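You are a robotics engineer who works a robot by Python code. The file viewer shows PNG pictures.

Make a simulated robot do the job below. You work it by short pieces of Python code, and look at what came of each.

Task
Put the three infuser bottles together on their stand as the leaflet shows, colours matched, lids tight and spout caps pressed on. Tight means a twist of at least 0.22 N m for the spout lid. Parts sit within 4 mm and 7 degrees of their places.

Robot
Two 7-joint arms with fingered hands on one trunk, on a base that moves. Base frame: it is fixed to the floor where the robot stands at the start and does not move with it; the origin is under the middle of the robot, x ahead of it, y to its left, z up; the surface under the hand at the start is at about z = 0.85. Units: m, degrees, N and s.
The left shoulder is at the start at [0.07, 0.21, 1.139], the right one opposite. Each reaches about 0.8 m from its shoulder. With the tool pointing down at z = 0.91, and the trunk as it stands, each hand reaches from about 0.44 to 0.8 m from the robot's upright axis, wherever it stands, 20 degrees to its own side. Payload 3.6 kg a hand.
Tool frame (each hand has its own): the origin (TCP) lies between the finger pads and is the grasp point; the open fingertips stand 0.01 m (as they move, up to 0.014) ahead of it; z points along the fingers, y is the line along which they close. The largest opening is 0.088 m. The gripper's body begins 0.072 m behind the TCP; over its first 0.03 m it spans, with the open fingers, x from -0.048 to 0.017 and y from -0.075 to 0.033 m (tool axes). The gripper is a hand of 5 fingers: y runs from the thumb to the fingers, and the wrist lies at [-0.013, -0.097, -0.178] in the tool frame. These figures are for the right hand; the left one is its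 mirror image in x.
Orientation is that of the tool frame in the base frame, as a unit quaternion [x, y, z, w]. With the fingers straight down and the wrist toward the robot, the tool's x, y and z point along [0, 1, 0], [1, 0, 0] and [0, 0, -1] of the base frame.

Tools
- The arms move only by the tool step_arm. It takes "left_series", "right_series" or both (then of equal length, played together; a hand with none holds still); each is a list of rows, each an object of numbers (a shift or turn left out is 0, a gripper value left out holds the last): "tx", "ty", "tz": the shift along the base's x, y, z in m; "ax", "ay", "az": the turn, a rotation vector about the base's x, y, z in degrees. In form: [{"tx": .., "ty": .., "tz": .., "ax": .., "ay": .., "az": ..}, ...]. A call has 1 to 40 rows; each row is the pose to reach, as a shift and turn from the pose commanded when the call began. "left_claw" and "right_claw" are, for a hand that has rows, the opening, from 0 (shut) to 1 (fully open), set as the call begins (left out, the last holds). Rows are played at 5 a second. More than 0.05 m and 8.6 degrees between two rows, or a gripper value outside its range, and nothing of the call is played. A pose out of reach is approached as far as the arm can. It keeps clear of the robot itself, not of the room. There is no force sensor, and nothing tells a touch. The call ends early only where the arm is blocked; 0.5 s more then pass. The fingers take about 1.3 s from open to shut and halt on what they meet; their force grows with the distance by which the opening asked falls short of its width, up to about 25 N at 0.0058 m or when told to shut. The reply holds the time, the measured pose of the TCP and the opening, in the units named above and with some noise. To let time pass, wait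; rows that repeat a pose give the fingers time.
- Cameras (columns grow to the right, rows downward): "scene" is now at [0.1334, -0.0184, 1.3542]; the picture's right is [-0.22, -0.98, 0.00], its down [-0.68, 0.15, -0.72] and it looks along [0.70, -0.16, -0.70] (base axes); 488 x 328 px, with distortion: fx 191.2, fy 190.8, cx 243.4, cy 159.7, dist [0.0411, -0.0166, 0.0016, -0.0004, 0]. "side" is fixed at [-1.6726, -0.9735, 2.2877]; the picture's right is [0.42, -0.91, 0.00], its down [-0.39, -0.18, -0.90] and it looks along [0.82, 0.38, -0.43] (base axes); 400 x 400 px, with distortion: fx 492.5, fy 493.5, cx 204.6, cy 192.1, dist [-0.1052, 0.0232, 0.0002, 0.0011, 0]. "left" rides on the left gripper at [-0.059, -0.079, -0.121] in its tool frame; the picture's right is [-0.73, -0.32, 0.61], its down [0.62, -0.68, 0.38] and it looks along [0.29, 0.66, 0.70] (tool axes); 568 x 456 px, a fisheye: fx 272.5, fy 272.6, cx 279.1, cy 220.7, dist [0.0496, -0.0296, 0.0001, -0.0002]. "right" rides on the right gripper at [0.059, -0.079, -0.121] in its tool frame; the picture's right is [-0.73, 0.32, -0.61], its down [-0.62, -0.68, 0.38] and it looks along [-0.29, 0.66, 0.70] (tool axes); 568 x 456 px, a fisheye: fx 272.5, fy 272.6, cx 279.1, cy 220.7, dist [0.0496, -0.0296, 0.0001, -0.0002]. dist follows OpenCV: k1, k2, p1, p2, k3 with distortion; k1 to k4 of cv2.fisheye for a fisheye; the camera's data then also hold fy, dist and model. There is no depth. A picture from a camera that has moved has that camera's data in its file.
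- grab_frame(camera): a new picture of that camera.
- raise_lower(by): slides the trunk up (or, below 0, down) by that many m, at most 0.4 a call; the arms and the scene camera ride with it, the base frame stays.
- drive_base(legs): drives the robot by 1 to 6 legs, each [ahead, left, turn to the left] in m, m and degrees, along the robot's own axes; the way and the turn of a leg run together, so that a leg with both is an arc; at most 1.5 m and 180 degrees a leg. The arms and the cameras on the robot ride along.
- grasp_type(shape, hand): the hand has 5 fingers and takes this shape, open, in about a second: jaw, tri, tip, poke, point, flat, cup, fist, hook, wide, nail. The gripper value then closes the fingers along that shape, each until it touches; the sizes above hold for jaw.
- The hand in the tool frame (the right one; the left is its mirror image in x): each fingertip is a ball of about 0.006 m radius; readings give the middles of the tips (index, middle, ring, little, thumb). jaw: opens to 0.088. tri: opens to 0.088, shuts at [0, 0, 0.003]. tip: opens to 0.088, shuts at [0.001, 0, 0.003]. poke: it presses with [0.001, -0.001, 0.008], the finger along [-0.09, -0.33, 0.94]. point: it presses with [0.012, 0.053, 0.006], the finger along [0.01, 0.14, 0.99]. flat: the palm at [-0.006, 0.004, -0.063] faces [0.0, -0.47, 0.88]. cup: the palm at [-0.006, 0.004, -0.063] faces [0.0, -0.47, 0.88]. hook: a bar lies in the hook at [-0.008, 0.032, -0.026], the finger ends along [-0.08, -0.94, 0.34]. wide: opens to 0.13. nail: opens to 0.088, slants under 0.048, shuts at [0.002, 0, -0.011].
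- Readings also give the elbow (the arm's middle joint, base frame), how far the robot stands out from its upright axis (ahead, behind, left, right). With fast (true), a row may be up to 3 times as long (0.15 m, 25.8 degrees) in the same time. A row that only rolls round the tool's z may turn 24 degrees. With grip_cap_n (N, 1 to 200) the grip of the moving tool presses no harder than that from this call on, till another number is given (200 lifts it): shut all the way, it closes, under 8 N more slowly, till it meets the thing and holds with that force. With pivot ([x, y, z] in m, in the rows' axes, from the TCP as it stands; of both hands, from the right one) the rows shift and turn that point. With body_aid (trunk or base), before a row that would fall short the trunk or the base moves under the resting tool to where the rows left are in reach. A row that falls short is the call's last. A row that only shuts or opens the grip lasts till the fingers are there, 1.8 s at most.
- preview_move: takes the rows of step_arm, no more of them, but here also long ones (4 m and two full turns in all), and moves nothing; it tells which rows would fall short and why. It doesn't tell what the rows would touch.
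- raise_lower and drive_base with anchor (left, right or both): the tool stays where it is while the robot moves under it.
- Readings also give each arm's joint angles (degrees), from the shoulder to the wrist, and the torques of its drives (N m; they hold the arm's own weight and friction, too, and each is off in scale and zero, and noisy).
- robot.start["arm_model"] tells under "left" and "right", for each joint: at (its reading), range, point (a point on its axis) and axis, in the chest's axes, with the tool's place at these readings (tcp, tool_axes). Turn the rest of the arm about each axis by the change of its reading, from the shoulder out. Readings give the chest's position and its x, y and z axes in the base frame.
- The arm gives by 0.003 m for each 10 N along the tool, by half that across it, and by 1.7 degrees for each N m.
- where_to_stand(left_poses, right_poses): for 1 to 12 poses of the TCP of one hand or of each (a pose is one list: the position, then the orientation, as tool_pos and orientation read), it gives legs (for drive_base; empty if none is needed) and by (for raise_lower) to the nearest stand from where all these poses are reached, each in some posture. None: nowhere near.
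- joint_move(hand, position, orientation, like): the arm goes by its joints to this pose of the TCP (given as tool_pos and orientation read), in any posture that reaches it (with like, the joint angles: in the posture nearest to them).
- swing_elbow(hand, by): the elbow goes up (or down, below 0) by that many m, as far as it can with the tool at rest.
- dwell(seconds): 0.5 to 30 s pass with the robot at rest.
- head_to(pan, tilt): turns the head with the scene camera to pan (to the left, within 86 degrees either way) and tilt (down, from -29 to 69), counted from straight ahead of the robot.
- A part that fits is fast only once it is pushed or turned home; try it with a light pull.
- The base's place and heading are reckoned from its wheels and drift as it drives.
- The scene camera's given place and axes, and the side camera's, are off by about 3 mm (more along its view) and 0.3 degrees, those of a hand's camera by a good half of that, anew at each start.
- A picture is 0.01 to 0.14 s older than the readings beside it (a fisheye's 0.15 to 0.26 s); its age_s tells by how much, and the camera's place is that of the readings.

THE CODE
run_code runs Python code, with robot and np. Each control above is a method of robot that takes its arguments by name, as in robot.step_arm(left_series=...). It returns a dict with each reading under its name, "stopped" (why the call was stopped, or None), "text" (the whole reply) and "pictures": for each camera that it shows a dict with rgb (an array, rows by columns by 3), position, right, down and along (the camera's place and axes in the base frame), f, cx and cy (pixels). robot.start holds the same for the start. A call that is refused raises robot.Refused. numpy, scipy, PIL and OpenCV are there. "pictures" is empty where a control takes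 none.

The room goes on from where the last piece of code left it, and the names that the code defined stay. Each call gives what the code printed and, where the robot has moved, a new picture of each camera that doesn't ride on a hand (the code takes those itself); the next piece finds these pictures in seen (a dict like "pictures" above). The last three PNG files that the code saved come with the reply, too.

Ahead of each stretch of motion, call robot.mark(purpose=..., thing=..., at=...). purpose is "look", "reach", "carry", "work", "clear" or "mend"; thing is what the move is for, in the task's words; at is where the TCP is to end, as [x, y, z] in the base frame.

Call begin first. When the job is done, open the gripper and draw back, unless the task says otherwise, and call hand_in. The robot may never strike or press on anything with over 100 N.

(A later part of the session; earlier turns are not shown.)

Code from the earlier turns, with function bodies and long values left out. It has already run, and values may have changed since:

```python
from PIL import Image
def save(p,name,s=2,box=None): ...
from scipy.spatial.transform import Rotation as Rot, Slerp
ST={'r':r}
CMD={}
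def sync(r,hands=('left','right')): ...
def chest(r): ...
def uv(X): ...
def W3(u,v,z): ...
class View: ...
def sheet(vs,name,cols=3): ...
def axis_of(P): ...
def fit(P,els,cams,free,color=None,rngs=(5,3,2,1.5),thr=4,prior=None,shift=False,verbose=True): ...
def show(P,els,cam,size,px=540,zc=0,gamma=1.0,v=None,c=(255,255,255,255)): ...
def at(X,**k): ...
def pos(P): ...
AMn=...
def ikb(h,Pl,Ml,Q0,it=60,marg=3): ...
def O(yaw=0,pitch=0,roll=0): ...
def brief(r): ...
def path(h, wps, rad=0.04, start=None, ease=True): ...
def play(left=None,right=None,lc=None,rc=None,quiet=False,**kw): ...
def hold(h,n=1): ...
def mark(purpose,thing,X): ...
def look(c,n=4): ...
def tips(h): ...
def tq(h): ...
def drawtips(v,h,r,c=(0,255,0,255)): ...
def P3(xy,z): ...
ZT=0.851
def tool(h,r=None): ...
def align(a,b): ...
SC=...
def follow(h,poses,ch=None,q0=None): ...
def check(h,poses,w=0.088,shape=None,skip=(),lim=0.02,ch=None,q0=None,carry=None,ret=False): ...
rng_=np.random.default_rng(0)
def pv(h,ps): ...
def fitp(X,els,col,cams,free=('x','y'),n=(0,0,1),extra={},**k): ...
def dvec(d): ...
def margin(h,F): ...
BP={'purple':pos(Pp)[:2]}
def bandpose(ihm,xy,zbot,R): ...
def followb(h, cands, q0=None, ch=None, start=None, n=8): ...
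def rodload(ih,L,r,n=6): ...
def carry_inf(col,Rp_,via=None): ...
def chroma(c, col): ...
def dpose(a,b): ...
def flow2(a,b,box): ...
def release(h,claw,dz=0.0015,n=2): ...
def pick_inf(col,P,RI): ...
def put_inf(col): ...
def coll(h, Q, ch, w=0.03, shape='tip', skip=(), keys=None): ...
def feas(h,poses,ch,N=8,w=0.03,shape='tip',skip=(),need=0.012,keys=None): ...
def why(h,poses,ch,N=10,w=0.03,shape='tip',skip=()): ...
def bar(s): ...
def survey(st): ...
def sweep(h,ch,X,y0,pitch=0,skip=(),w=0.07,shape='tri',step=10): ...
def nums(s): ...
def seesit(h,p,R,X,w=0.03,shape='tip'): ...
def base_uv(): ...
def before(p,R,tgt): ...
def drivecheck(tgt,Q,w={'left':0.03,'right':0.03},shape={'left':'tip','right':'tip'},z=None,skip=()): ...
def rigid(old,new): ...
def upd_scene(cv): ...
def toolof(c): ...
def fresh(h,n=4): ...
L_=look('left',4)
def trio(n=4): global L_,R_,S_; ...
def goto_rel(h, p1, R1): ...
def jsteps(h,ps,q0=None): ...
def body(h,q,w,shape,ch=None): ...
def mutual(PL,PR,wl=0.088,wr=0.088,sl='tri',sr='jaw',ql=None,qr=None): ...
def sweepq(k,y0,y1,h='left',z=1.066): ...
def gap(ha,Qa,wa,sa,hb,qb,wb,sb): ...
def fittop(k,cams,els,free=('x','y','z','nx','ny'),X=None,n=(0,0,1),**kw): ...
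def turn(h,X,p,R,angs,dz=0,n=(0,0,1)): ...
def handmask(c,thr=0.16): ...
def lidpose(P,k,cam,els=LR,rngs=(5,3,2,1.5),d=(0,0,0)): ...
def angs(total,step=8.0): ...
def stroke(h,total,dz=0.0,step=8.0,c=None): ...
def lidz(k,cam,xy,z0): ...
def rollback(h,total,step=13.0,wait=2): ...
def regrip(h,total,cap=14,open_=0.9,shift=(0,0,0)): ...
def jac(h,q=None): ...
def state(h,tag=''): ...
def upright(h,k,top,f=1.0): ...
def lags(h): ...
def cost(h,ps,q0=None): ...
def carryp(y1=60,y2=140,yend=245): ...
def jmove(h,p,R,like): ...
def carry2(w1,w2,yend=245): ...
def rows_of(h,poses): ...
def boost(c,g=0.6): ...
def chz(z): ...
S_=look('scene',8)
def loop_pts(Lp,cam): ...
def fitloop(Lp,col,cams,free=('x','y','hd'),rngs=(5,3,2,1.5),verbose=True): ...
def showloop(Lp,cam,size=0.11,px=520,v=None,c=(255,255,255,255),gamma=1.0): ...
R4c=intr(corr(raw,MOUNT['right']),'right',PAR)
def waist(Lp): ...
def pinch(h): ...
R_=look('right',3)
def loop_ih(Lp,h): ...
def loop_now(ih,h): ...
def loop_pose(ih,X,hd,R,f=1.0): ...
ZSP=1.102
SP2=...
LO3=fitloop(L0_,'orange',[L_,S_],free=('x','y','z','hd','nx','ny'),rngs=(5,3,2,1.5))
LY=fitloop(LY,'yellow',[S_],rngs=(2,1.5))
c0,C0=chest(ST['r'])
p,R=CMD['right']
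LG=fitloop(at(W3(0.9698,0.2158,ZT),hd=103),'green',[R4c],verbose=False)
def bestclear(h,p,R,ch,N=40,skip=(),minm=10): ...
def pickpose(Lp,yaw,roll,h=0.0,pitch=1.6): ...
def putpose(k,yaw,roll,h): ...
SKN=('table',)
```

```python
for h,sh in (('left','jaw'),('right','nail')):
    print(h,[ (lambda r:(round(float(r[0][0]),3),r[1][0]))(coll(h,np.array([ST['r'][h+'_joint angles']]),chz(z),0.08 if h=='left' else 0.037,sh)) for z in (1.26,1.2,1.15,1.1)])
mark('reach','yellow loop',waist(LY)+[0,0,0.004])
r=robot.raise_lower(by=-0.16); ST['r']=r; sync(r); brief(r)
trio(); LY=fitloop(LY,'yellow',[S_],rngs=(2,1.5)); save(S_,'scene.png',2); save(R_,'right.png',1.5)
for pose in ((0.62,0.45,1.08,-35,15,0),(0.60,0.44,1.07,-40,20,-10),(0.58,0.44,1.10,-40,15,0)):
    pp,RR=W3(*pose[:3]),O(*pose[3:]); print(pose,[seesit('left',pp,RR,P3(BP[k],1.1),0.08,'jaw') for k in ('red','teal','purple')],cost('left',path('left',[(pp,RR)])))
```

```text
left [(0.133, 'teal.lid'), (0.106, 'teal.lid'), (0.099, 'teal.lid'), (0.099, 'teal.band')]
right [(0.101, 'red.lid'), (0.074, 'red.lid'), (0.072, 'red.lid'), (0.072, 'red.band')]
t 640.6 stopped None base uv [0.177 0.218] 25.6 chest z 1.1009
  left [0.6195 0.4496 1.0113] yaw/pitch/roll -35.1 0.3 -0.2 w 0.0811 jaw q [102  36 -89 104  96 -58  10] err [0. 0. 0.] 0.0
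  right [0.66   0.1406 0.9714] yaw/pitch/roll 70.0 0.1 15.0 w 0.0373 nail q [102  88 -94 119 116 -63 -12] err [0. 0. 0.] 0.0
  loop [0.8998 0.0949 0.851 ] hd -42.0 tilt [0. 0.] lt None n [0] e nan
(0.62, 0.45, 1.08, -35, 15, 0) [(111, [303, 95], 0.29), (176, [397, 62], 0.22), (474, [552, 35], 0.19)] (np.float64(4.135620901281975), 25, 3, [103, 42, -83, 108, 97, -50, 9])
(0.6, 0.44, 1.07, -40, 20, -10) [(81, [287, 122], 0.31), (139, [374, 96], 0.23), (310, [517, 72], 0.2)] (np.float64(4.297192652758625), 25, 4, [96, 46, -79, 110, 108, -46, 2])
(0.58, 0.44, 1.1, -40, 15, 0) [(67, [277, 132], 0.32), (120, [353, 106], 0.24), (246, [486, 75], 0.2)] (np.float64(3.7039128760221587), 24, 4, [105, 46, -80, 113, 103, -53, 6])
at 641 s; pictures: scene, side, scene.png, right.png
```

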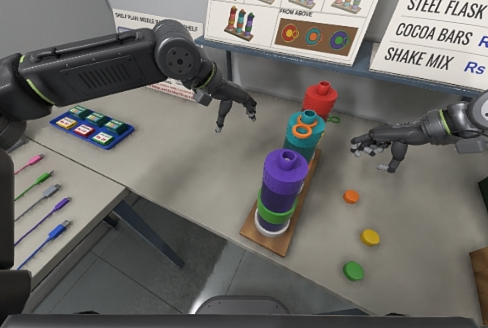

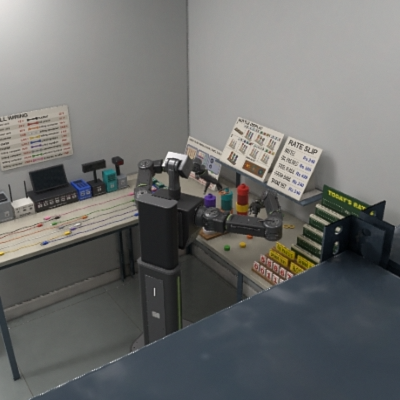

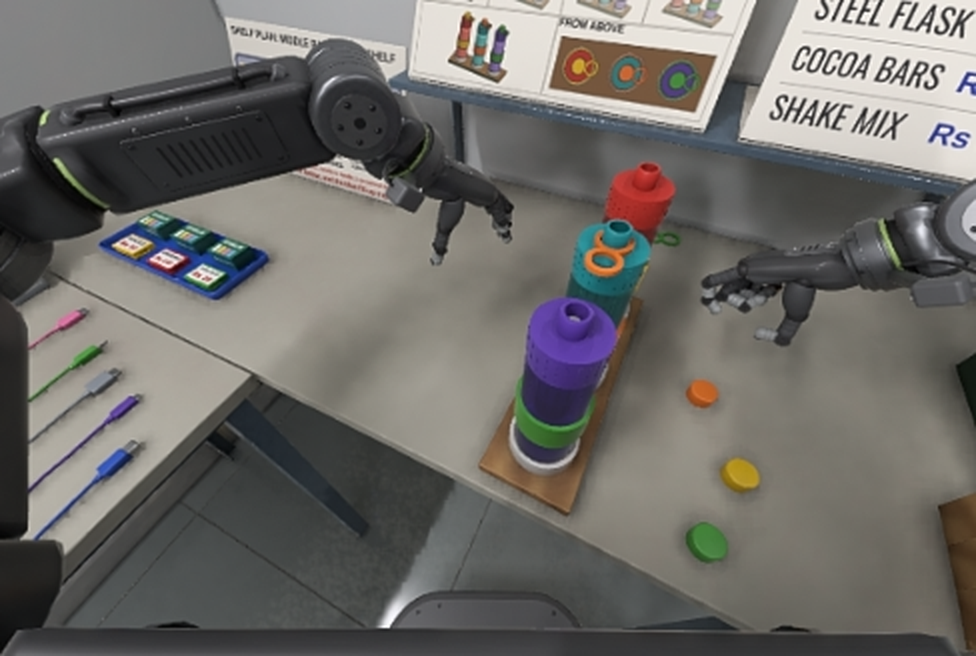

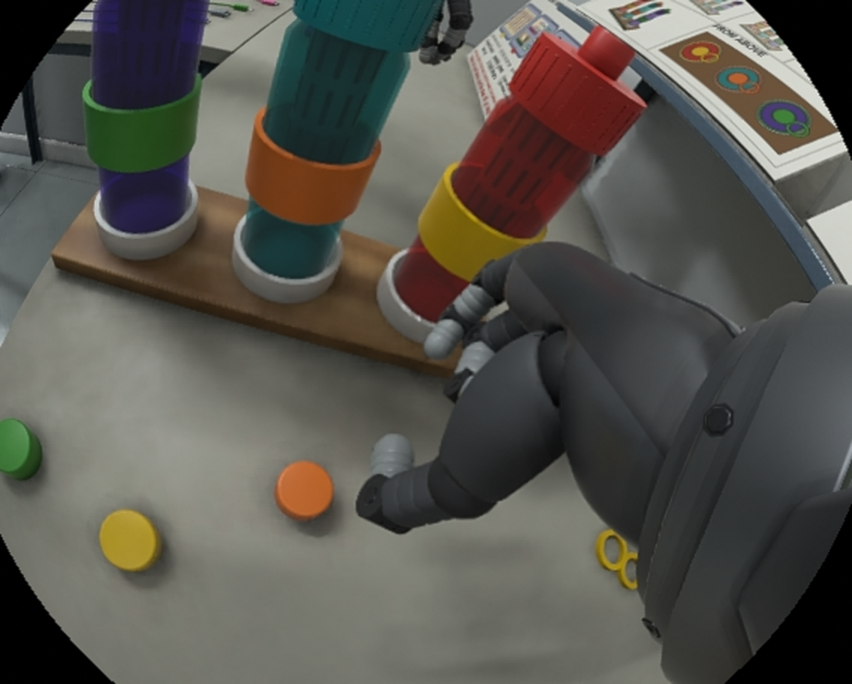

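```python
LYr=fitloop(LY,'yellow',[R_],rngs=(4,2,1.5))
vs=[]
for c in (S_,L_,R_,R4c):
    v=View(c,W3(0.817,0.2 if c is not R_ else 0.3,1.09),0.2,400)
    for z,col in ((1.087,(255,0,0,255)),(1.103,(0,255,0,255))): v.dots(np.array([W3(0.819,y,z) for y in np.arange(-0.09,0.7,0.012)]),col)
    vs.append(v)
sheet(vs,'v.png',4)
p,R=CMD['right']
G,Rp=pickpose(LY,LY['hd']+90,20,0.011)
A=path('right',[(W3(0.76,0.105,0.866),O(50,1.6,20)),(G,Rp,0.03)],rad=0.05)
check('right',A,w=0.035,shape='nail',lim=0.035,skip=SKN); print(cost('right',A),pv('right',A))
```

```text
loop [0.8966 0.0937 0.851 ] hd -42.1 tilt [0. 0.] lt None n [126] e 0.22
right 10 rows; ik fails [] q end [83, 55, -98, 41, 140, -61, -45] | shelf:fore 14@9, leaflet:wrist 21@3, grack2:elbow 23@5
(np.float64(14.066346723604148), 20, 10, [83, 55, -98, 41, 140, -61, -45]) every row is in reach
at 641 s; pictures: scene, side, v.png
```

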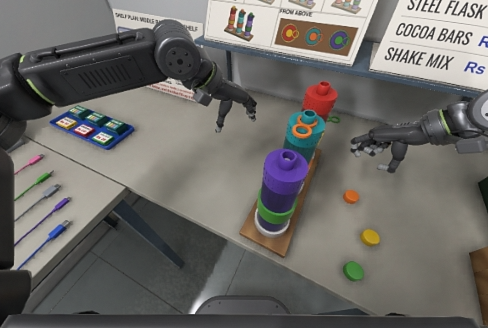

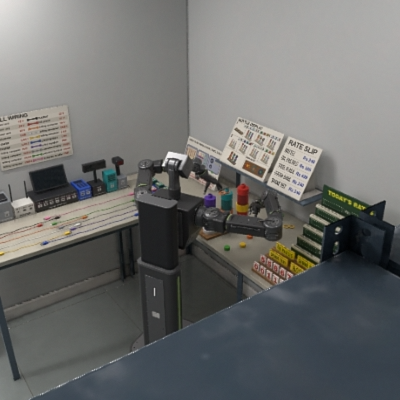

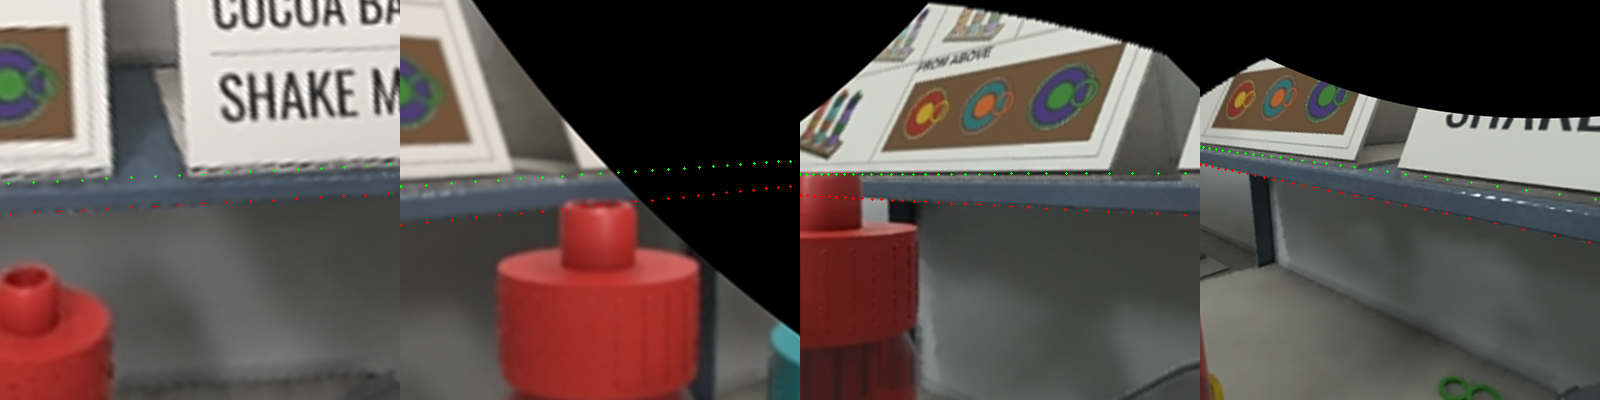

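```python
LY=dict(LY); LY.update(at((pos(LY)+2*pos(LYr))/3)); G,Rp=pickpose(LY,LY['hd']+90,20,0.011)
A=path('right',[(W3(0.76,0.105,0.866),O(50,1.6,20)),(G,Rp,0.028)],rad=0.05)
PL=path('left',[(W3(0.60,0.44,1.07),O(-40,20,-10),0.02)])
play(right=A,left=PL)
trio(); fresh('right'); print(coll('right',np.array([ST['r']['right_joint angles']]),chest(ST['r']),0.035,'nail',SKN))
LY=fitloop(LY,'yellow',[R_]); print(uv(pinch('right')),uv(waist(LY))); print(tips('right')[[0,4]])
sheet([drawtips(showloop(LY,R_,0.11,600),'right',ST['r']),View(S_,W3(0.85,0.0,1.0),0.45,600)],'v.png')
```

```text
t 643.2 stopped None base uv [0.177 0.218] 25.6 chest z 1.0999
  left [0.5987 0.4407 1.0684] yaw/pitch/roll -39.8 19.7 -9.9 w 0.0811 jaw q [ 95  47 -78 110 107 -46   3] err [-1.3  0.7 -1.6] 0.3
  right [0.91   0.0872 0.8559] yaw/pitch/roll 48.1 1.7 20.2 w 0.0373 nail q [ 81  56 -92  43 135 -61 -43] err [ 1.7  2.3 -1.3] 0.2
(array([0.0176]), array(['shelf'], dtype=object))
  loop [0.8979 0.0941 0.851 ] hd -43.0 tilt [0. 0.] lt None n [103] e 0.47
[0.9117 0.0857 0.8668] [0.9102 0.0825 0.851 ]
[[ 0.0014  0.0255 -0.0107]
 [ 0.0006 -0.0253 -0.0117]]
at 643 s; pictures: scene, side, v.png
```

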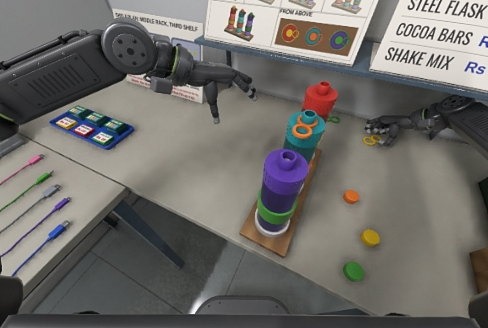

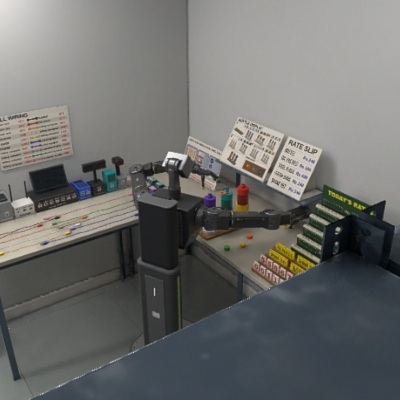

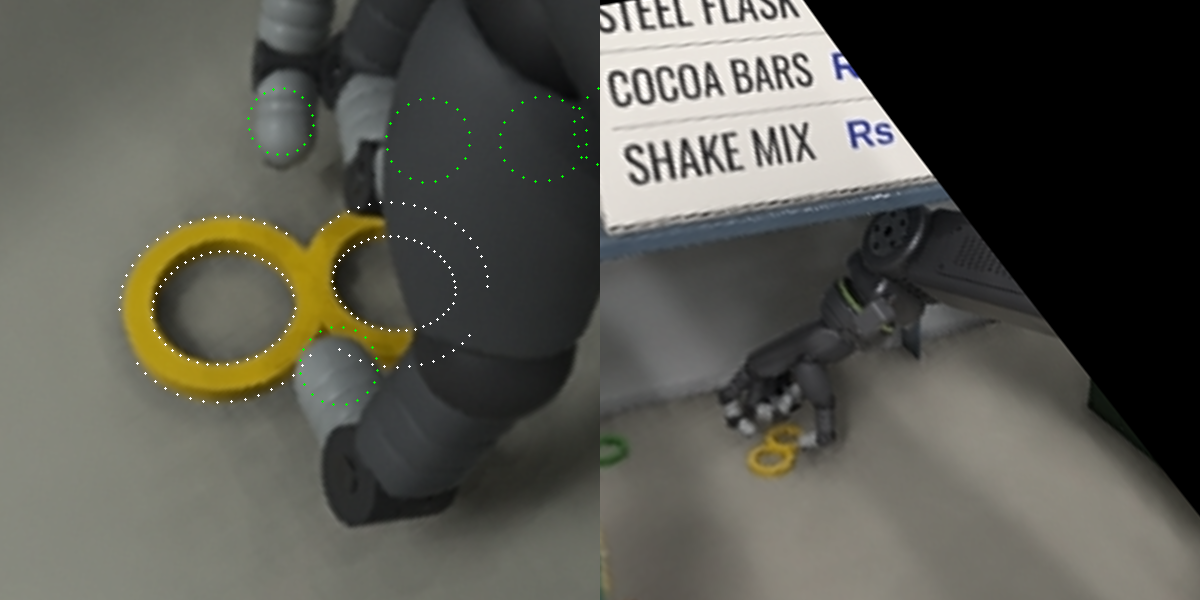

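```python
A1=fitloop(LY,'yellow',[R_],free=('x','y','z','hd'),rngs=(4,2,1.5)); A2=fitloop(LY,'yellow',[R_,S_],free=('x','y','z','hd'),rngs=(3,2,1.5)); A3=fitloop(LY,'yellow',[S_],rngs=(2,1.5))
print(uv(pinch('right')),uv(waist(A1)),uv(waist(A2)))
sheet([showloop(A1,R_,0.09,600),showloop(A2,R_,0.09,600)],'v.png')
```

```text
loop [0.8991 0.0951 0.8481] hd -42.7 tilt [0. 0.] lt None n [103] e 0.18
  loop [0.8988 0.0948 0.849 ] hd -42.7 tilt [0. 0.] lt None n [103, 145] e 0.32
  loop [0.8991 0.096  0.851 ] hd -44.2 tilt [0. 0.] lt None n [144] e 0.24
[0.9117 0.0857 0.8668] [0.9116 0.0837 0.8481] [0.9112 0.0833 0.849 ]
at 643 s; pictures: v.png
```

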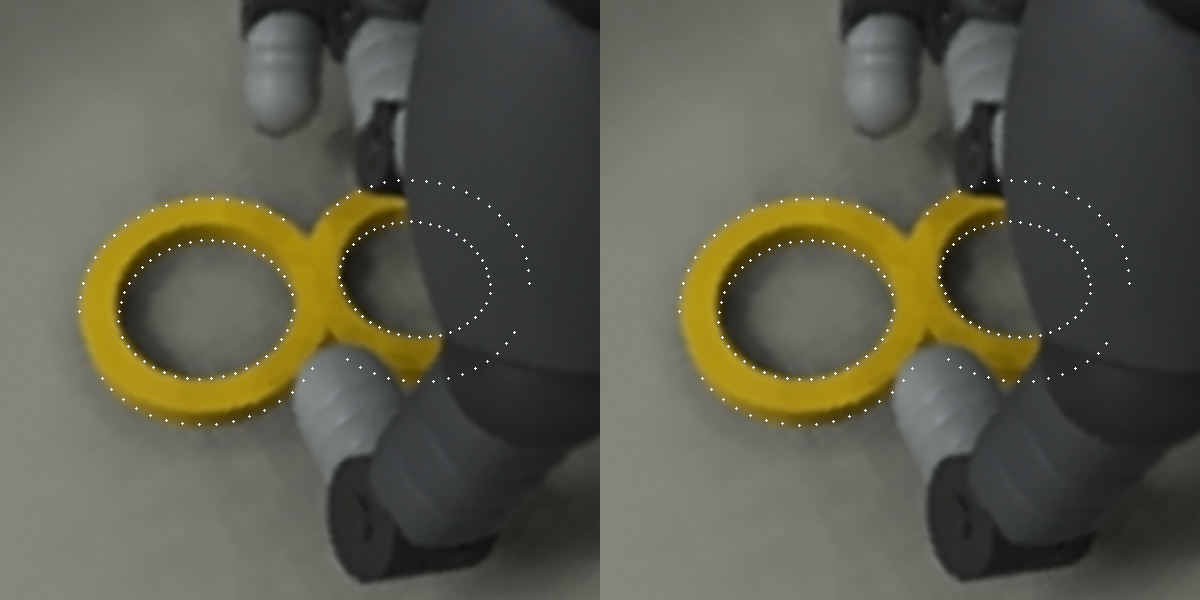

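```python
def nail_down(Lp,zt=0.8548):
    W=P3(waist(Lp),zt); d=W-pinch('right'); print('move',uv(d)); t0=tq('right').copy(); p0,R0c=CMD['right']; e0=tool('right')[0]-p0
    play(right=path('right',[(p0+d*[1,1,0.4],R0c,0.005),(p0+d,R0c,0.004)],rad=0.003),quiet=True); fresh('right'); e=pinch('right')-W
    print('left over',uv(e),'tq change',(tq('right')-t0).round(2)); return e
e=nail_down(A1)
R_=look('right',3); B1=fitloop(A1,'yellow',[R_],free=('x','y','z','hd'),rngs=(4,2,1.5)); print('tips above loop bottom',pinch('right')[2]-B1['z'],uv(pinch('right')-waist(B1)))
sheet([drawtips(showloop(B1,R_,0.10,600),'right',ST['r'])],'v.png')
```

```text
move [-0.0002 -0.0021 -0.012 ]
left over [-0.0006 -0.0006  0.0026] tq change [-1.86  0.52 -1.35 -0.01 -0.43 -0.05 -0.08]
  loop [0.8983 0.0959 0.8488] hd -42.6 tilt [0. 0.] lt None n [104] e 0.22
tips above loop bottom 0.008672475170239613 [ 0.0003 -0.0014  0.0087]
at 645 s; pictures: scene, side, v.png
```

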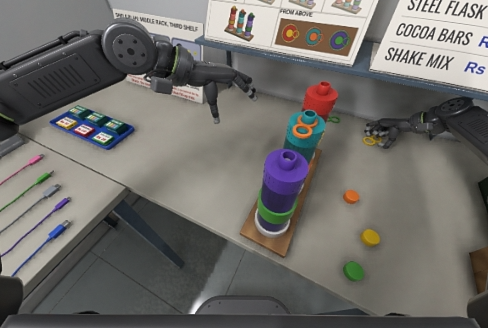

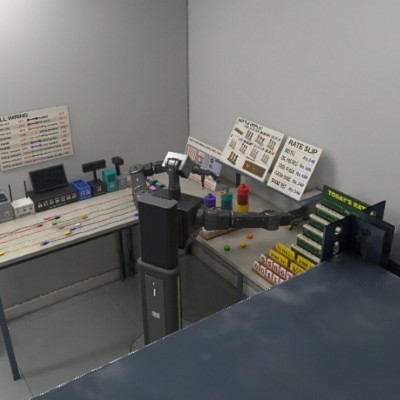

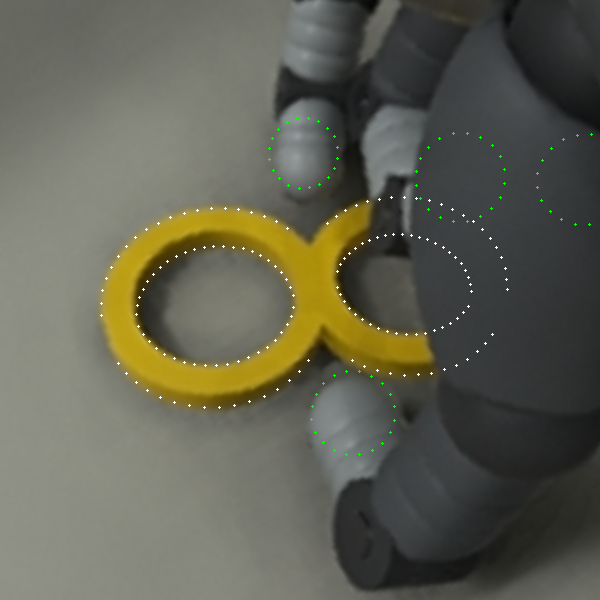

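```python
play(right=hold('right',3),rc=0,grip_cap_n=5,quiet=True); print(tips('right')[[0,4]])
p0,R0c=CMD['right']
mark('carry','yellow loop',P3(BP['red'],1.08))
play(right=[(p0+[0,0,0.0065*i],R0c) for i in (1,2)]); print(tips('right')[[0,4]])
R_=look('right',4); S_=look('scene',4); fresh('right')
LY2=dict(B1); LY2.update(at(pinch('right')-dvec(B1['hd'])*0.0169-[0,0,0.008])); LY2=fitloop(LY2,'yellow',[R_],free=('x','y','z','hd','nx','ny'),rngs=(8,5,3,2,1.5))
ihl=loop_ih(LY2,'right'); print(ihl)
sheet([drawtips(showloop(LY2,R_,0.10,600),'right',ST['r']),showloop(LY2,S_,0.14,600)],'v.png')
```

```text
[[ 0.0023  0.0137 -0.0097]
 [ 0.002  -0.0164 -0.0105]]
t 647.7 stopped None base uv [0.177 0.218] 25.6 chest z 1.1006
  left [0.599  0.441  1.0682] yaw/pitch/roll -39.9 19.7 -9.9 w 0.0811 jaw q [ 95  47 -78 110 107 -46   3] err [-1.   1.  -1.8] 0.3
  right [0.9092 0.0828 0.8576] yaw/pitch/roll 48.1 1.7 20.2 w 0.0171 nail q [ 81  56 -92  43 135 -62 -43] err [ 1.  -0.  -0.6] 0.2
[[ 0.0021  0.013  -0.01  ]
 [ 0.0019 -0.0178 -0.0112]]
  loop [0.8958 0.0935 0.8599] hd -43.4 tilt [ 2.7 -3.1] lt None n [108] e 0.23
(array([ 0.0162, -0.0019,  0.0031]), array([ 0.274 ,  0.0182, -0.9616]), array([-0.9616, -0.0145, -0.2742]))
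at 648 s; pictures: scene, side, v.png
```

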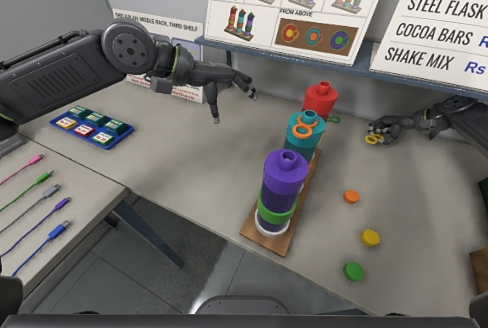

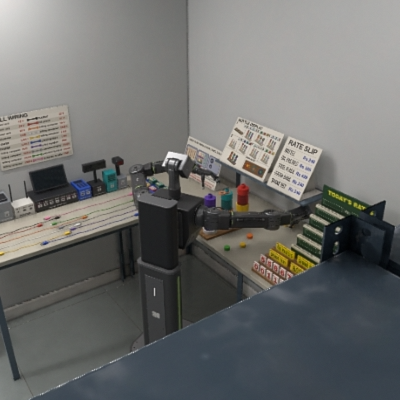

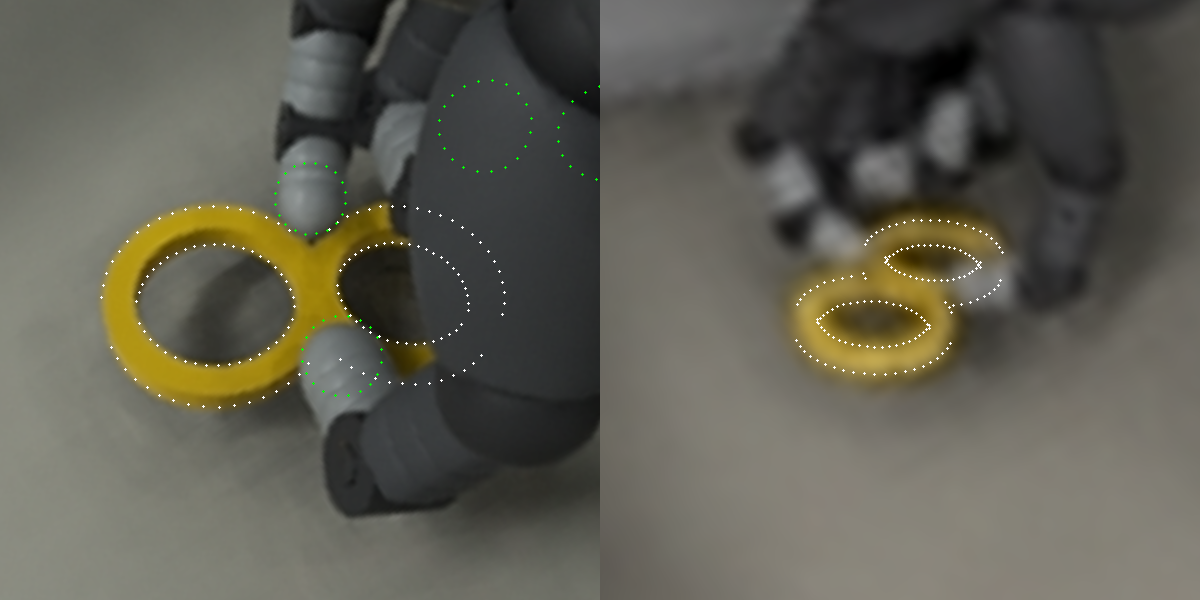

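```python
BP['red']=W3(0.7134,0.2862,0)[:2]
pt,Rt=loop_pose(ihl,P3(BP['red'],ZSP+0.007),-78,tool('right')[1],1.0); p0,R0c=CMD['right']
B=path('right',[(W3(0.76,0.105,0.866),O(47,1.6,20),0.03),(W3(0.70,0.16,1.12),O(25,0,17)),(pt+W3(0,-0.01,0.014),Rt),(pt,Rt,0.012)],rad=0.05)
check('right',B,w=0.03,shape='nail',lim=0.03,skip=SKN); print(cost('right',B)); t=pv('right',B); print(t); mutual(hold('left'),B,wl=0.08,wr=0.03,sl='jaw',sr='nail'); assert 'every row' in t
play(right=B); print(tips('right')[[0,4]])
trio(); fresh('right')
LY2=fitloop(loop_now(ihl,'right'),'yellow',[R_,L_,S_],free=('x','y','z','hd','nx','ny'),rngs=(5,3,2,1.5))
PTl=fitp(P3(BP['red'],1.048),SP2,'red',[R_,L_,S_],free=('x','y','z'),rngs=(4,2,1.5))
sheet([show(PTl,SP2,c,0,v=showloop(LY2,c,0.12,530),c=(0,255,0,255)) for c in (S_,L_,R_)],'v.png')
```

```text
right 16 rows; ik fails [] q end [118, 57, -90, 114, 82, -79, 77] | red.spout:tip 7@15, shelf:wrist 15@2, red.lid:tip 17@15, leaflet:wrist 22@4, grack2:elbow 22@2
(np.float64(13.985716482292247), 1, 16, [118, 57, -90, 114, 82, -79, 77])
every row is in reach
  arms apart 147 mm ('finger', 'tip', 15)
t 652.2 stopped None base uv [0.177 0.218] 25.6 chest z 1.1003
  left [0.6003 0.4422 1.068 ] yaw/pitch/roll -39.9 19.8 -9.9 w 0.0811 jaw q [ 96  47 -79 110 107 -46   2] err [ 0.3  2.2 -2. ] 0.2
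  right [0.7204 0.2701 1.1052] yaw/pitch/roll 13.1 1.1 16.0 w 0.0161 nail q [ 132   57 -107  114   86  -71   78] err [ 1.5 -0.6 -2.4] 0.1
[[ 0.0021  0.013  -0.01  ]
 [ 0.004  -0.0172 -0.0108]]
  loop [0.7149 0.2856 1.1111] hd -80.3 tilt [  3.4 -10.3] lt None n [104, 122, 96] e 0.37
x=0.7630(0.1) y=-0.1034(0.1) z=1.0484(0.1) n [39, 123, 108] e 0.29 
  at [0.715  0.2857 1.0484] tilt [0. 0.]
at 652 s; pictures: scene, side, v.png
```

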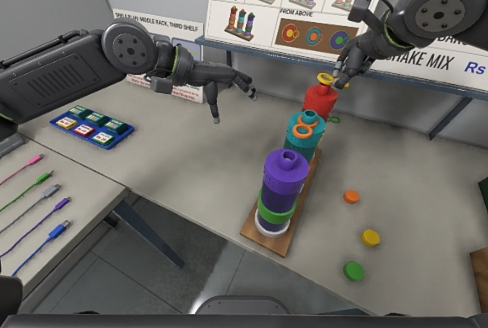

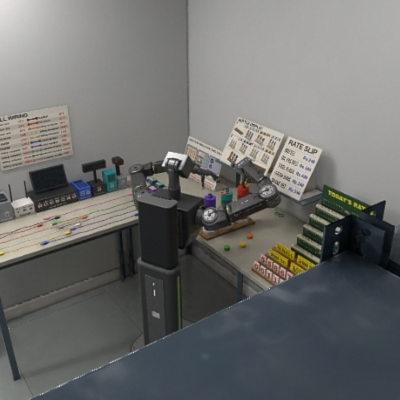

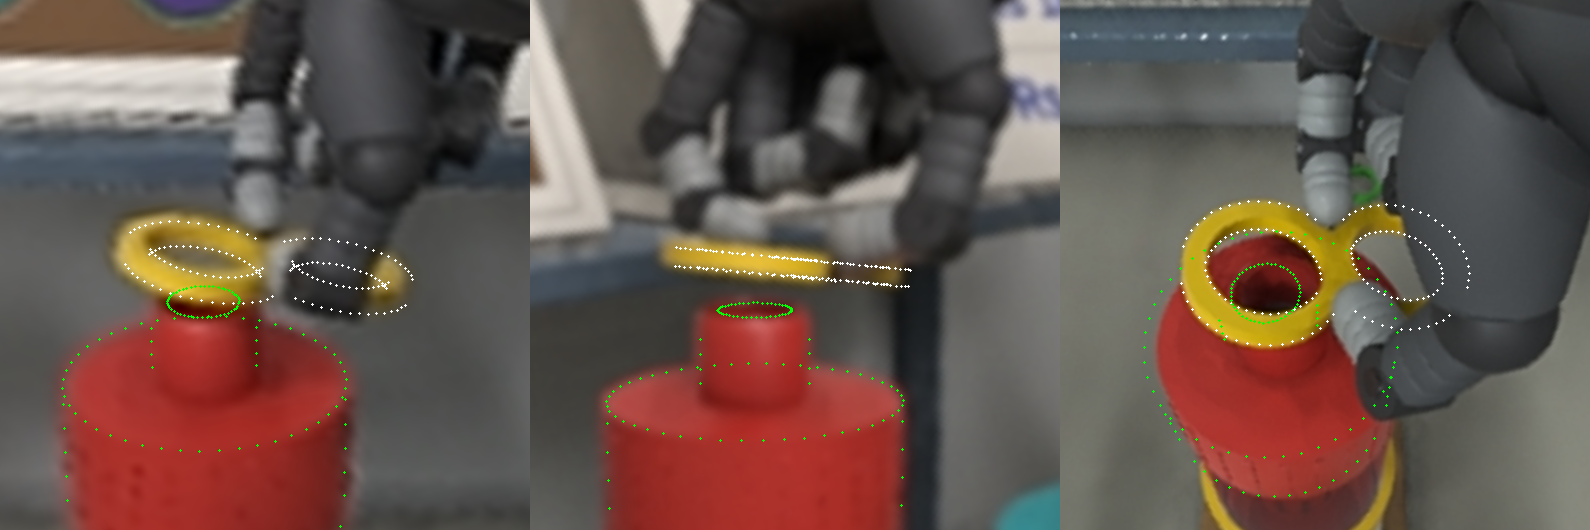

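```python
ihl=loop_ih(LY2,'right'); print(ihl)
p1,R1=loop_pose(ihl,pos(LY2)+W3(-0.0012,-0.0009,0),-78,tool('right')[1],0.95); p1,R1=goto_rel('right',p1,R1)
ps=path('right',[(p1-[0,0,0.002],R1,0.004,5)]); print(cost('right',ps+[(p1-[0,0,0.03],R1)]))
play(right=ps); trio(); fresh('right')
LY2=fitloop(loop_now(ihl,'right'),'yellow',[R_,L_,S_],free=('x','y','z','hd','nx','ny'),rngs=(5,3,2,1.5))
sheet([View(c,P3(BP['red'],1.1),0.09,530) for c in (S_,L_,R_)],'v.png')
```

```text
(array([ 0.0177, -0.0011,  0.0004]), array([ 0.0872,  0.0333, -0.9956]), array([-0.9942, -0.0599, -0.0891]))
(np.float64(3.566466415647568), 5, 5, [131, 52, -110, 115, 82, -74, 75])
t 653.4 stopped None base uv [0.177 0.218] 25.6 chest z 1.0999
  left [0.6001 0.4423 1.0681] yaw/pitch/roll -39.9 19.8 -9.9 w 0.0811 jaw q [ 96  47 -79 110 107 -46   2] err [ 0.1  2.3 -1.9] 0.2
  right [0.7178 0.2688 1.1066] yaw/pitch/roll 15.8 2.0 5.6 w 0.0161 nail q [ 139   50 -116  113   88  -72   73] err [-0.8 -0.7 -2.1] 0.1
  loop [0.7119 0.2849 1.1102] hd -77.8 tilt [-0.4 -1.1] lt None n [108, 117, 107] e 0.48
at 653 s; pictures: scene, side, v.png
```

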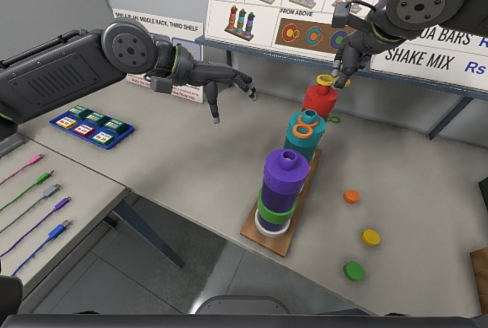

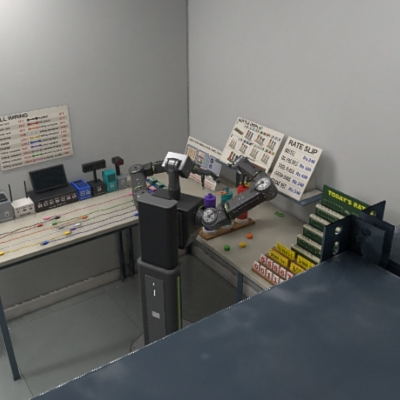

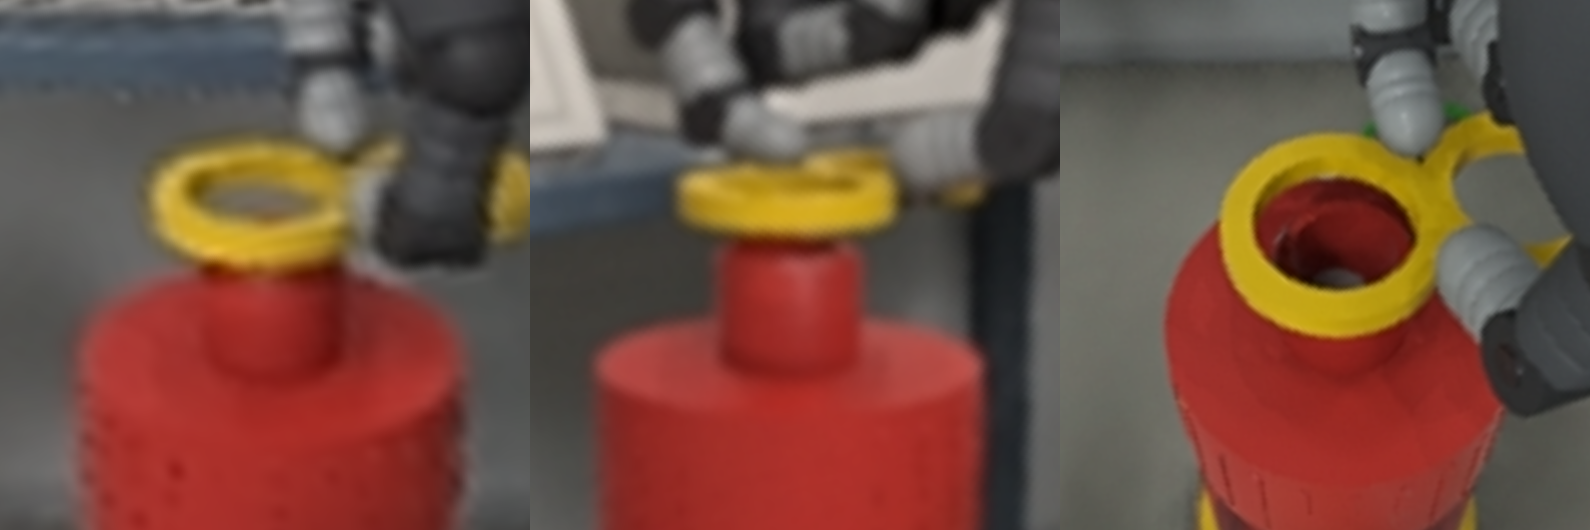

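```python
def lateral(Lp,Pl,col,colb,cams):
    A=[];b=[]
    for c in cams:
        d=pos(Pl)-c['position']; d[2]=0; d/=np.linalg.norm(d); r=np.array([d[1],-d[0],0])
        a=fitloop(Lp,col,[c],free=('x','y','z'),rngs=(5,3,2,1.5),verbose=False); q=fit(Pl,SP2,[c],['x','y','z'],colb,rngs=(6,3,2,1.5),verbose=False)
        # compare bearings, so that depth errors drop out
        def bear(X): v=X-c['position']; return (v@r)/(v@d)
        D=(pos(Pl)-c['position'])@d; off=(bear(pos(a))-bear(pos(q)+[0,0,0.05]))*D
        print('  ',c['name'],'right axis',uv(r)[:2].round(2),'offset %.1f mm'%(off*1000),'n',q['_n']); A.append(uv(r)[:2]); b.append(off)
    s=np.linalg.lstsq(np.array(A),np.array(b),rcond=None)[0]; print('  loop minus spout',(s*1000).round(1)); return s
s=lateral(LY2,PTl,'yellow','red',[S_,L_,R_])
```

```text
scene right axis [ 0.03 -1.  ] offset -2.5 mm n [96]
   left right axis [-0.65 -0.76] offset -1.9 mm n [118]
   right right axis [-0.03 -1.  ] offset -1.8 mm n [72]
  loop minus spout [0.4 2.2]
at 653 s; pictures: none, as the robot has not moved
```

```python
p,R=CMD['right']; d=W3(0.0011,-0.002,0); ihl=loop_ih(LY2,'right')
play(right=path('right',[(p+d-[0,0,0.002],R,0.003),(p+d-[0,0,0.015],R,0.004)],rad=0.002)); print(tips('right')[[0,4]])
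trio(); fresh('right'); L0_=loop_now(ihl,'right'); print(uv(pos(L0_)))
LY2=fitloop(L0_,'yellow',[R_,L_,S_],free=('x','y','z','hd','nx','ny'),rngs=(5,3,2,1.5))
sheet([View(c,P3(BP['red'],1.095),0.10,530) for c in (S_,L_,R_)],'v.png')
```

```text
t 655.1 stopped None base uv [0.177 0.218] 25.6 chest z 1.0999
  left [0.6003 0.4422 1.068 ] yaw/pitch/roll -39.9 19.8 -9.9 w 0.0811 jaw q [ 96  47 -79 110 107 -46   2] err [ 0.3  2.2 -2. ] 0.2
  right [0.7196 0.2679 1.0933] yaw/pitch/roll 15.6 2.0 5.7 w 0.0177 nail q [ 138   51 -117  115   86  -71   74] err [-0.1  0.4 -0.4] 0.2
[[ 0.003   0.0115 -0.0103]
 [ 0.0016 -0.0185 -0.0104]]
[0.7133 0.2837 1.0956]
  loop [0.7113 0.2831 1.0991] hd -74.7 tilt [ -0.4 -12.3] lt None n [94, 101, 111] e 0.51
at 655 s; pictures: scene, side, v.png
```

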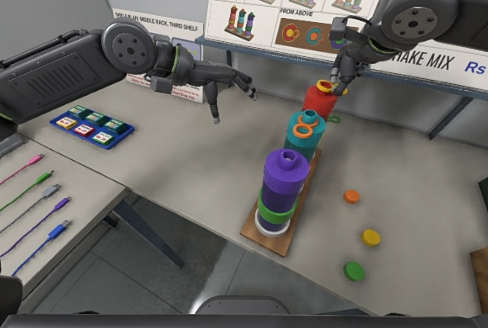

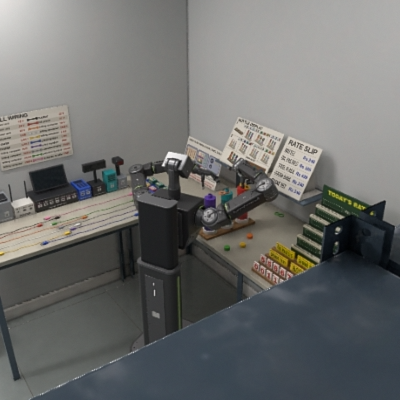

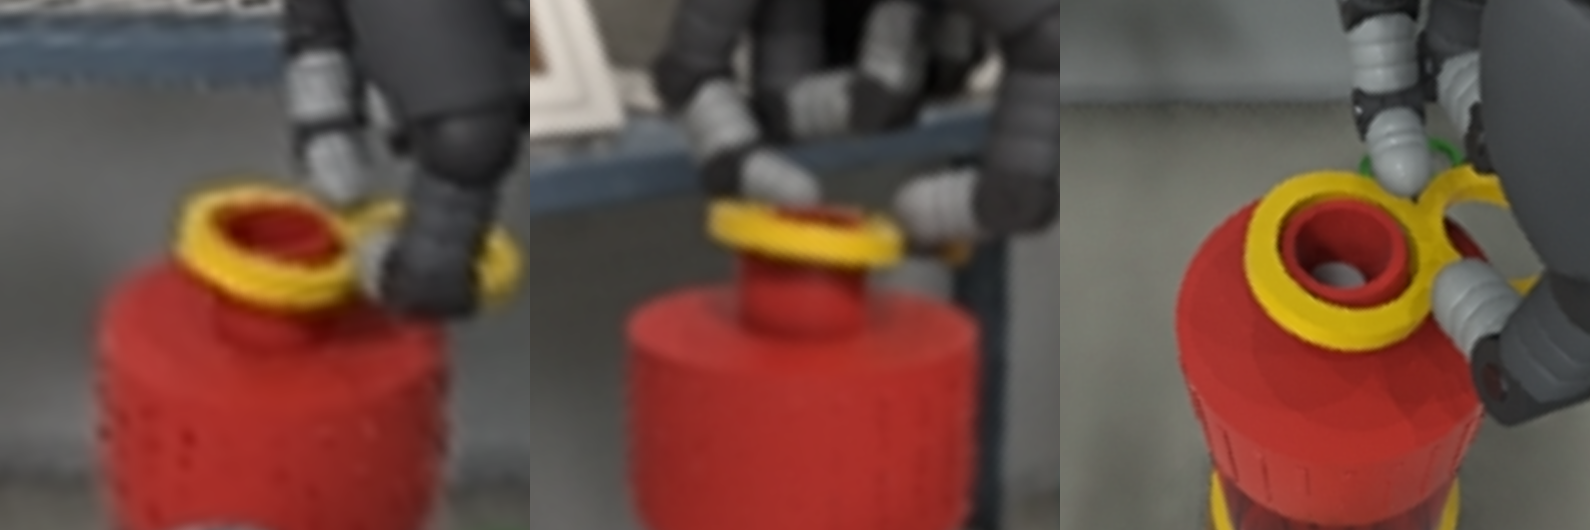

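```python
ihl=loop_ih(LY2,'right'); p,R=CMD['right']; pc=p+R.apply(tips('right')[[0,4]].mean(0)+[0,0,0.006])
D=Rot.from_rotvec(align(axis_of(LY2),(0,0,1)).as_rotvec()*0.85); d=W3(0.0026,0.0006,0)
ps=[(p+d*0.6,R),(p+d,R)]+path('right',[(pc+D.apply(p-pc)+d-[0,0,0.002],D*R,0.003,4.5)],start=(p+d,R),ease=False); print(cost('right',ps))
play(right=ps); print(tips('right')[[0,4]])
trio(); fresh('right'); L0_=loop_now(ihl,'right'); print(uv(pos(L0_)))
LY2=fitloop(L0_,'yellow',[R_,L_,S_],free=('x','y','z','hd','nx','ny'),rngs=(5,3,2,1.5))
sheet([View(c,P3(BP['red'],1.095),0.10,530) for c in (S_,L_,R_)],'v.png')
```

```text
(np.float64(2.2596390267576822), 3, 5, [138, 44, -118, 109, 89, -78, 69])
t 656.6 stopped None base uv [0.177 0.218] 25.6 chest z 1.0988
  left [0.6    0.4424 1.0681] yaw/pitch/roll -39.9 19.8 -9.9 w 0.0811 jaw q [ 96  47 -79 110 107 -46   2] err [ 0.   2.4 -1.9] 0.2
  right [0.721  0.2683 1.0911] yaw/pitch/roll 15.7 -1.4 -4.4 w 0.0164 nail q [ 143   42 -124  110   91  -74   69] err [-1.4  1.  -0.8] 0.3
[[ 0.0016  0.0131 -0.01  ]
 [ 0.0025 -0.0186 -0.0105]]
[0.714  0.284  1.0941]
  loop [0.7153 0.2843 1.093 ] hd -77.4 tilt [ 0.2 -0.1] lt None n [84, 95, 93] e 0.41
at 657 s; pictures: scene, side, v.png
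```

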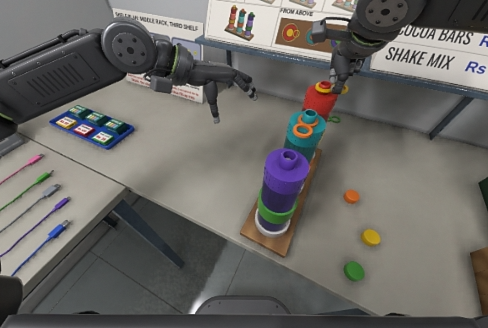

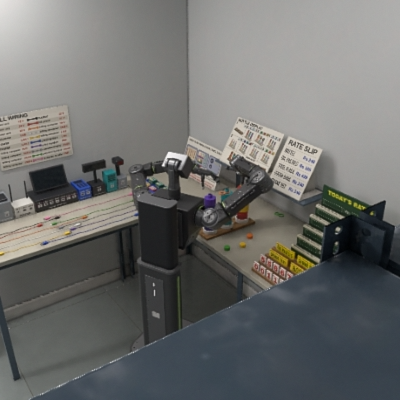

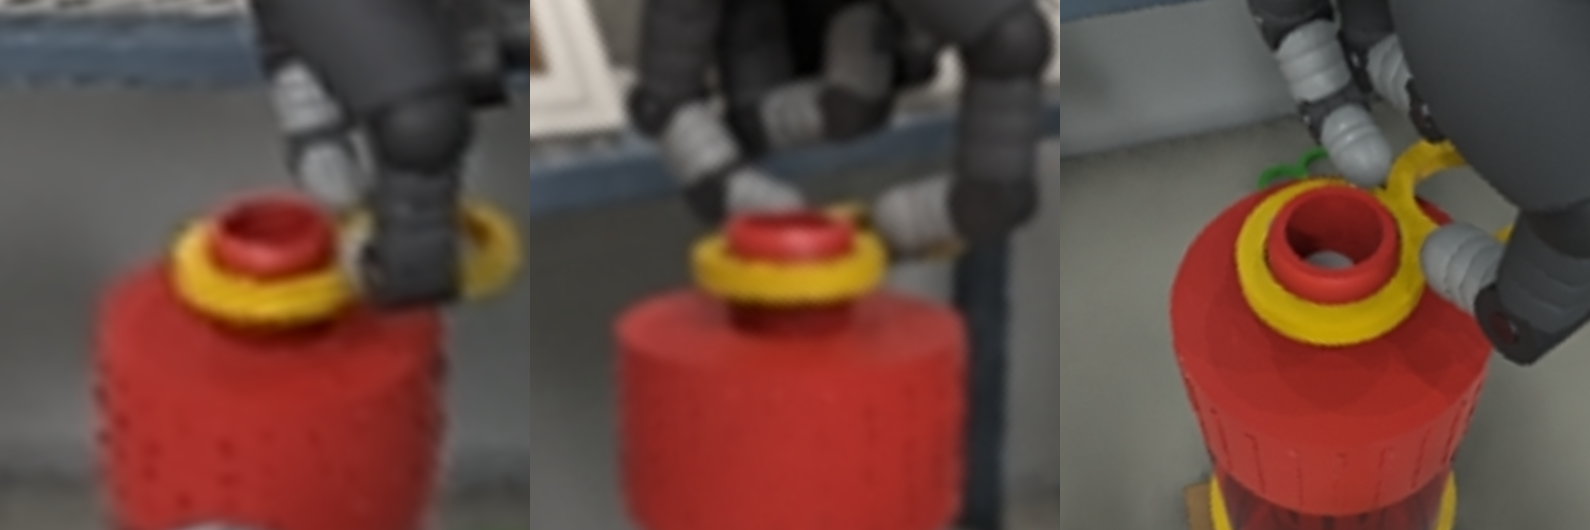

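```python
p,R=CMD['right']; t0_=tq('right').copy()
play(right=path('right',[(p-[0,0,0.0095],R,0.004)]),quiet=True); print((tq('right')-t0_).round(2))
play(right=hold('right',2),rc=0.42)
trio(); fresh('right'); L0_=dict(LY2); L0_.update(z=1.083,nx=0,ny=0)
LY3=fitloop(L0_,'yellow',[R_,L_,S_],free=('x','y','z','hd','nx','ny'),rngs=(5,3,2,1.5))
LYr=fitloop(LY3,'yellow',[R_],free=('x','y','z','hd'),rngs=(4,2,1.5)); print(uv(pinch('right')))
sheet([View(c,P3(BP['red'],1.088),0.11,530) for c in (S_,L_)]+[showloop(LYr,R_,0.11,530)],'v.png')
```

```text
[-0.85  0.94  0.28  0.9  -0.12 -0.03  0.09]
t 659.1 stopped None base uv [0.177 0.218] 25.6 chest z 1.0988
  left [0.6002 0.4424 1.068 ] yaw/pitch/roll -39.9 19.8 -9.9 w 0.0811 jaw q [ 96  47 -79 110 107 -46   2] err [ 0.2  2.4 -2. ] 0.2
  right [0.7216 0.2671 1.0817] yaw/pitch/roll 15.7 -1.4 -4.4 w 0.0371 nail q [ 142   42 -124  111   90  -73   70] err [-0.7 -0.2 -0.7] 0.3
  loop [0.7142 0.2847 1.084 ] hd -75.7 tilt [ 1.9 -0.4] lt None n [90, 92, 89] e 0.40
  loop [0.7142 0.2846 1.0839] hd -75.6 tilt [ 1.9 -0.4] lt None n [90] e 0.21
[0.7216 0.2686 1.0928]
at 659 s; pictures: scene, side, v.png
```

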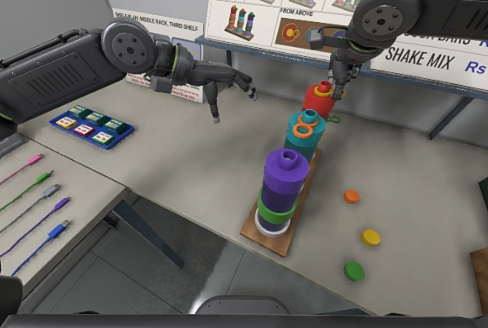

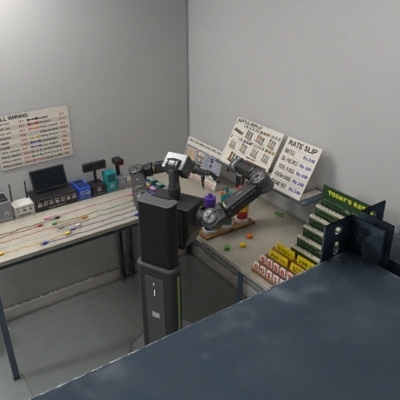

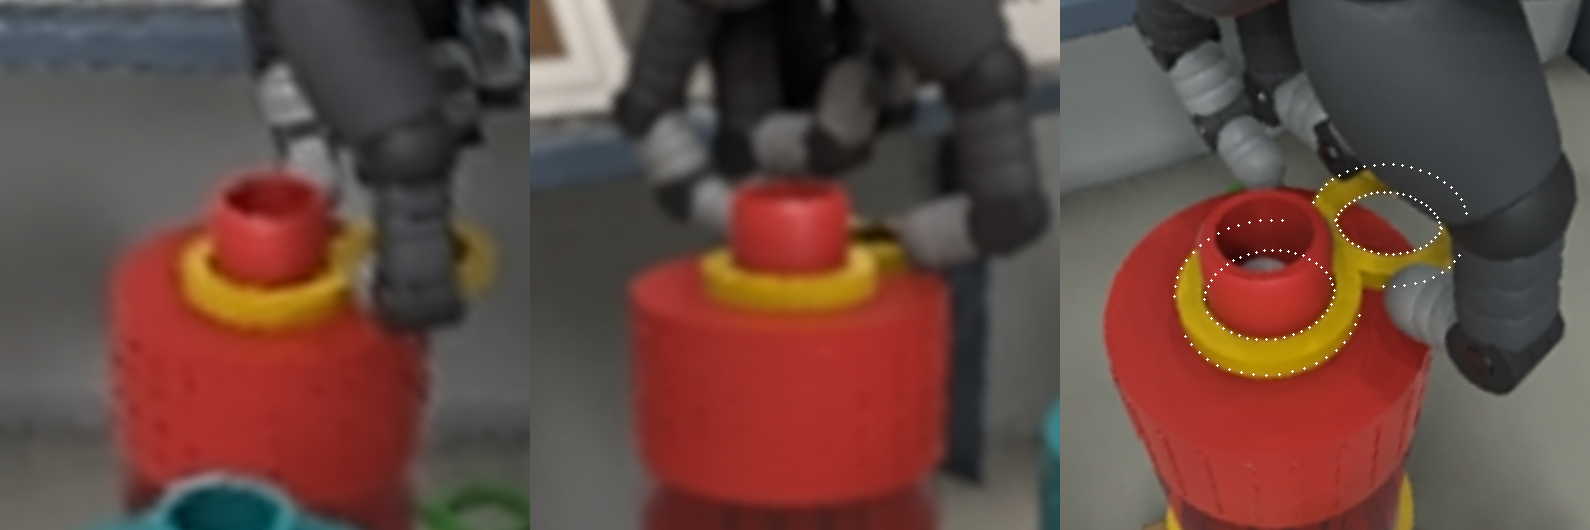

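```python
import inspect
trio(); fresh('right')
print(LY3, LYr, LO3, LG)
print(ST['r']['right_fingertips'], ST['r']['right_joint angles'])
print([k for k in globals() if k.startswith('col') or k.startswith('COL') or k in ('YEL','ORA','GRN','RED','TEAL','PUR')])
Image.fromarray(np.clip(S_['rgb'],0,255).astype(np.uint8)).resize((976,656),Image.LANCZOS).save('s.png')
sheet([showloop(LYr,c) for c in (S_,L_,R_)],'a.png')
```

```text
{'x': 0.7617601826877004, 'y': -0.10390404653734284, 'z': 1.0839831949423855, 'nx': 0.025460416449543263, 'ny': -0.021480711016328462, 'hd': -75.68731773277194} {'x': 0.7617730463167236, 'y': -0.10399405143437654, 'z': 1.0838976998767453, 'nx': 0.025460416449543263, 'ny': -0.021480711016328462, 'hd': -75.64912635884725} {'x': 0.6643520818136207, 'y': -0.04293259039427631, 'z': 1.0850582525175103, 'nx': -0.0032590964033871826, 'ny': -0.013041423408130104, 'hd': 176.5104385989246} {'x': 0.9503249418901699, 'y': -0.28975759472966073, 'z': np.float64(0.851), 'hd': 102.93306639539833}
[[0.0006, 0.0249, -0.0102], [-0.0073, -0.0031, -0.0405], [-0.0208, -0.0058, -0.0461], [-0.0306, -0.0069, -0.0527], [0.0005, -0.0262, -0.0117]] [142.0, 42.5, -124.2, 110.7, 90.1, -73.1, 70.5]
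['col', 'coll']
at 659 s; pictures: s.png, a.png
```

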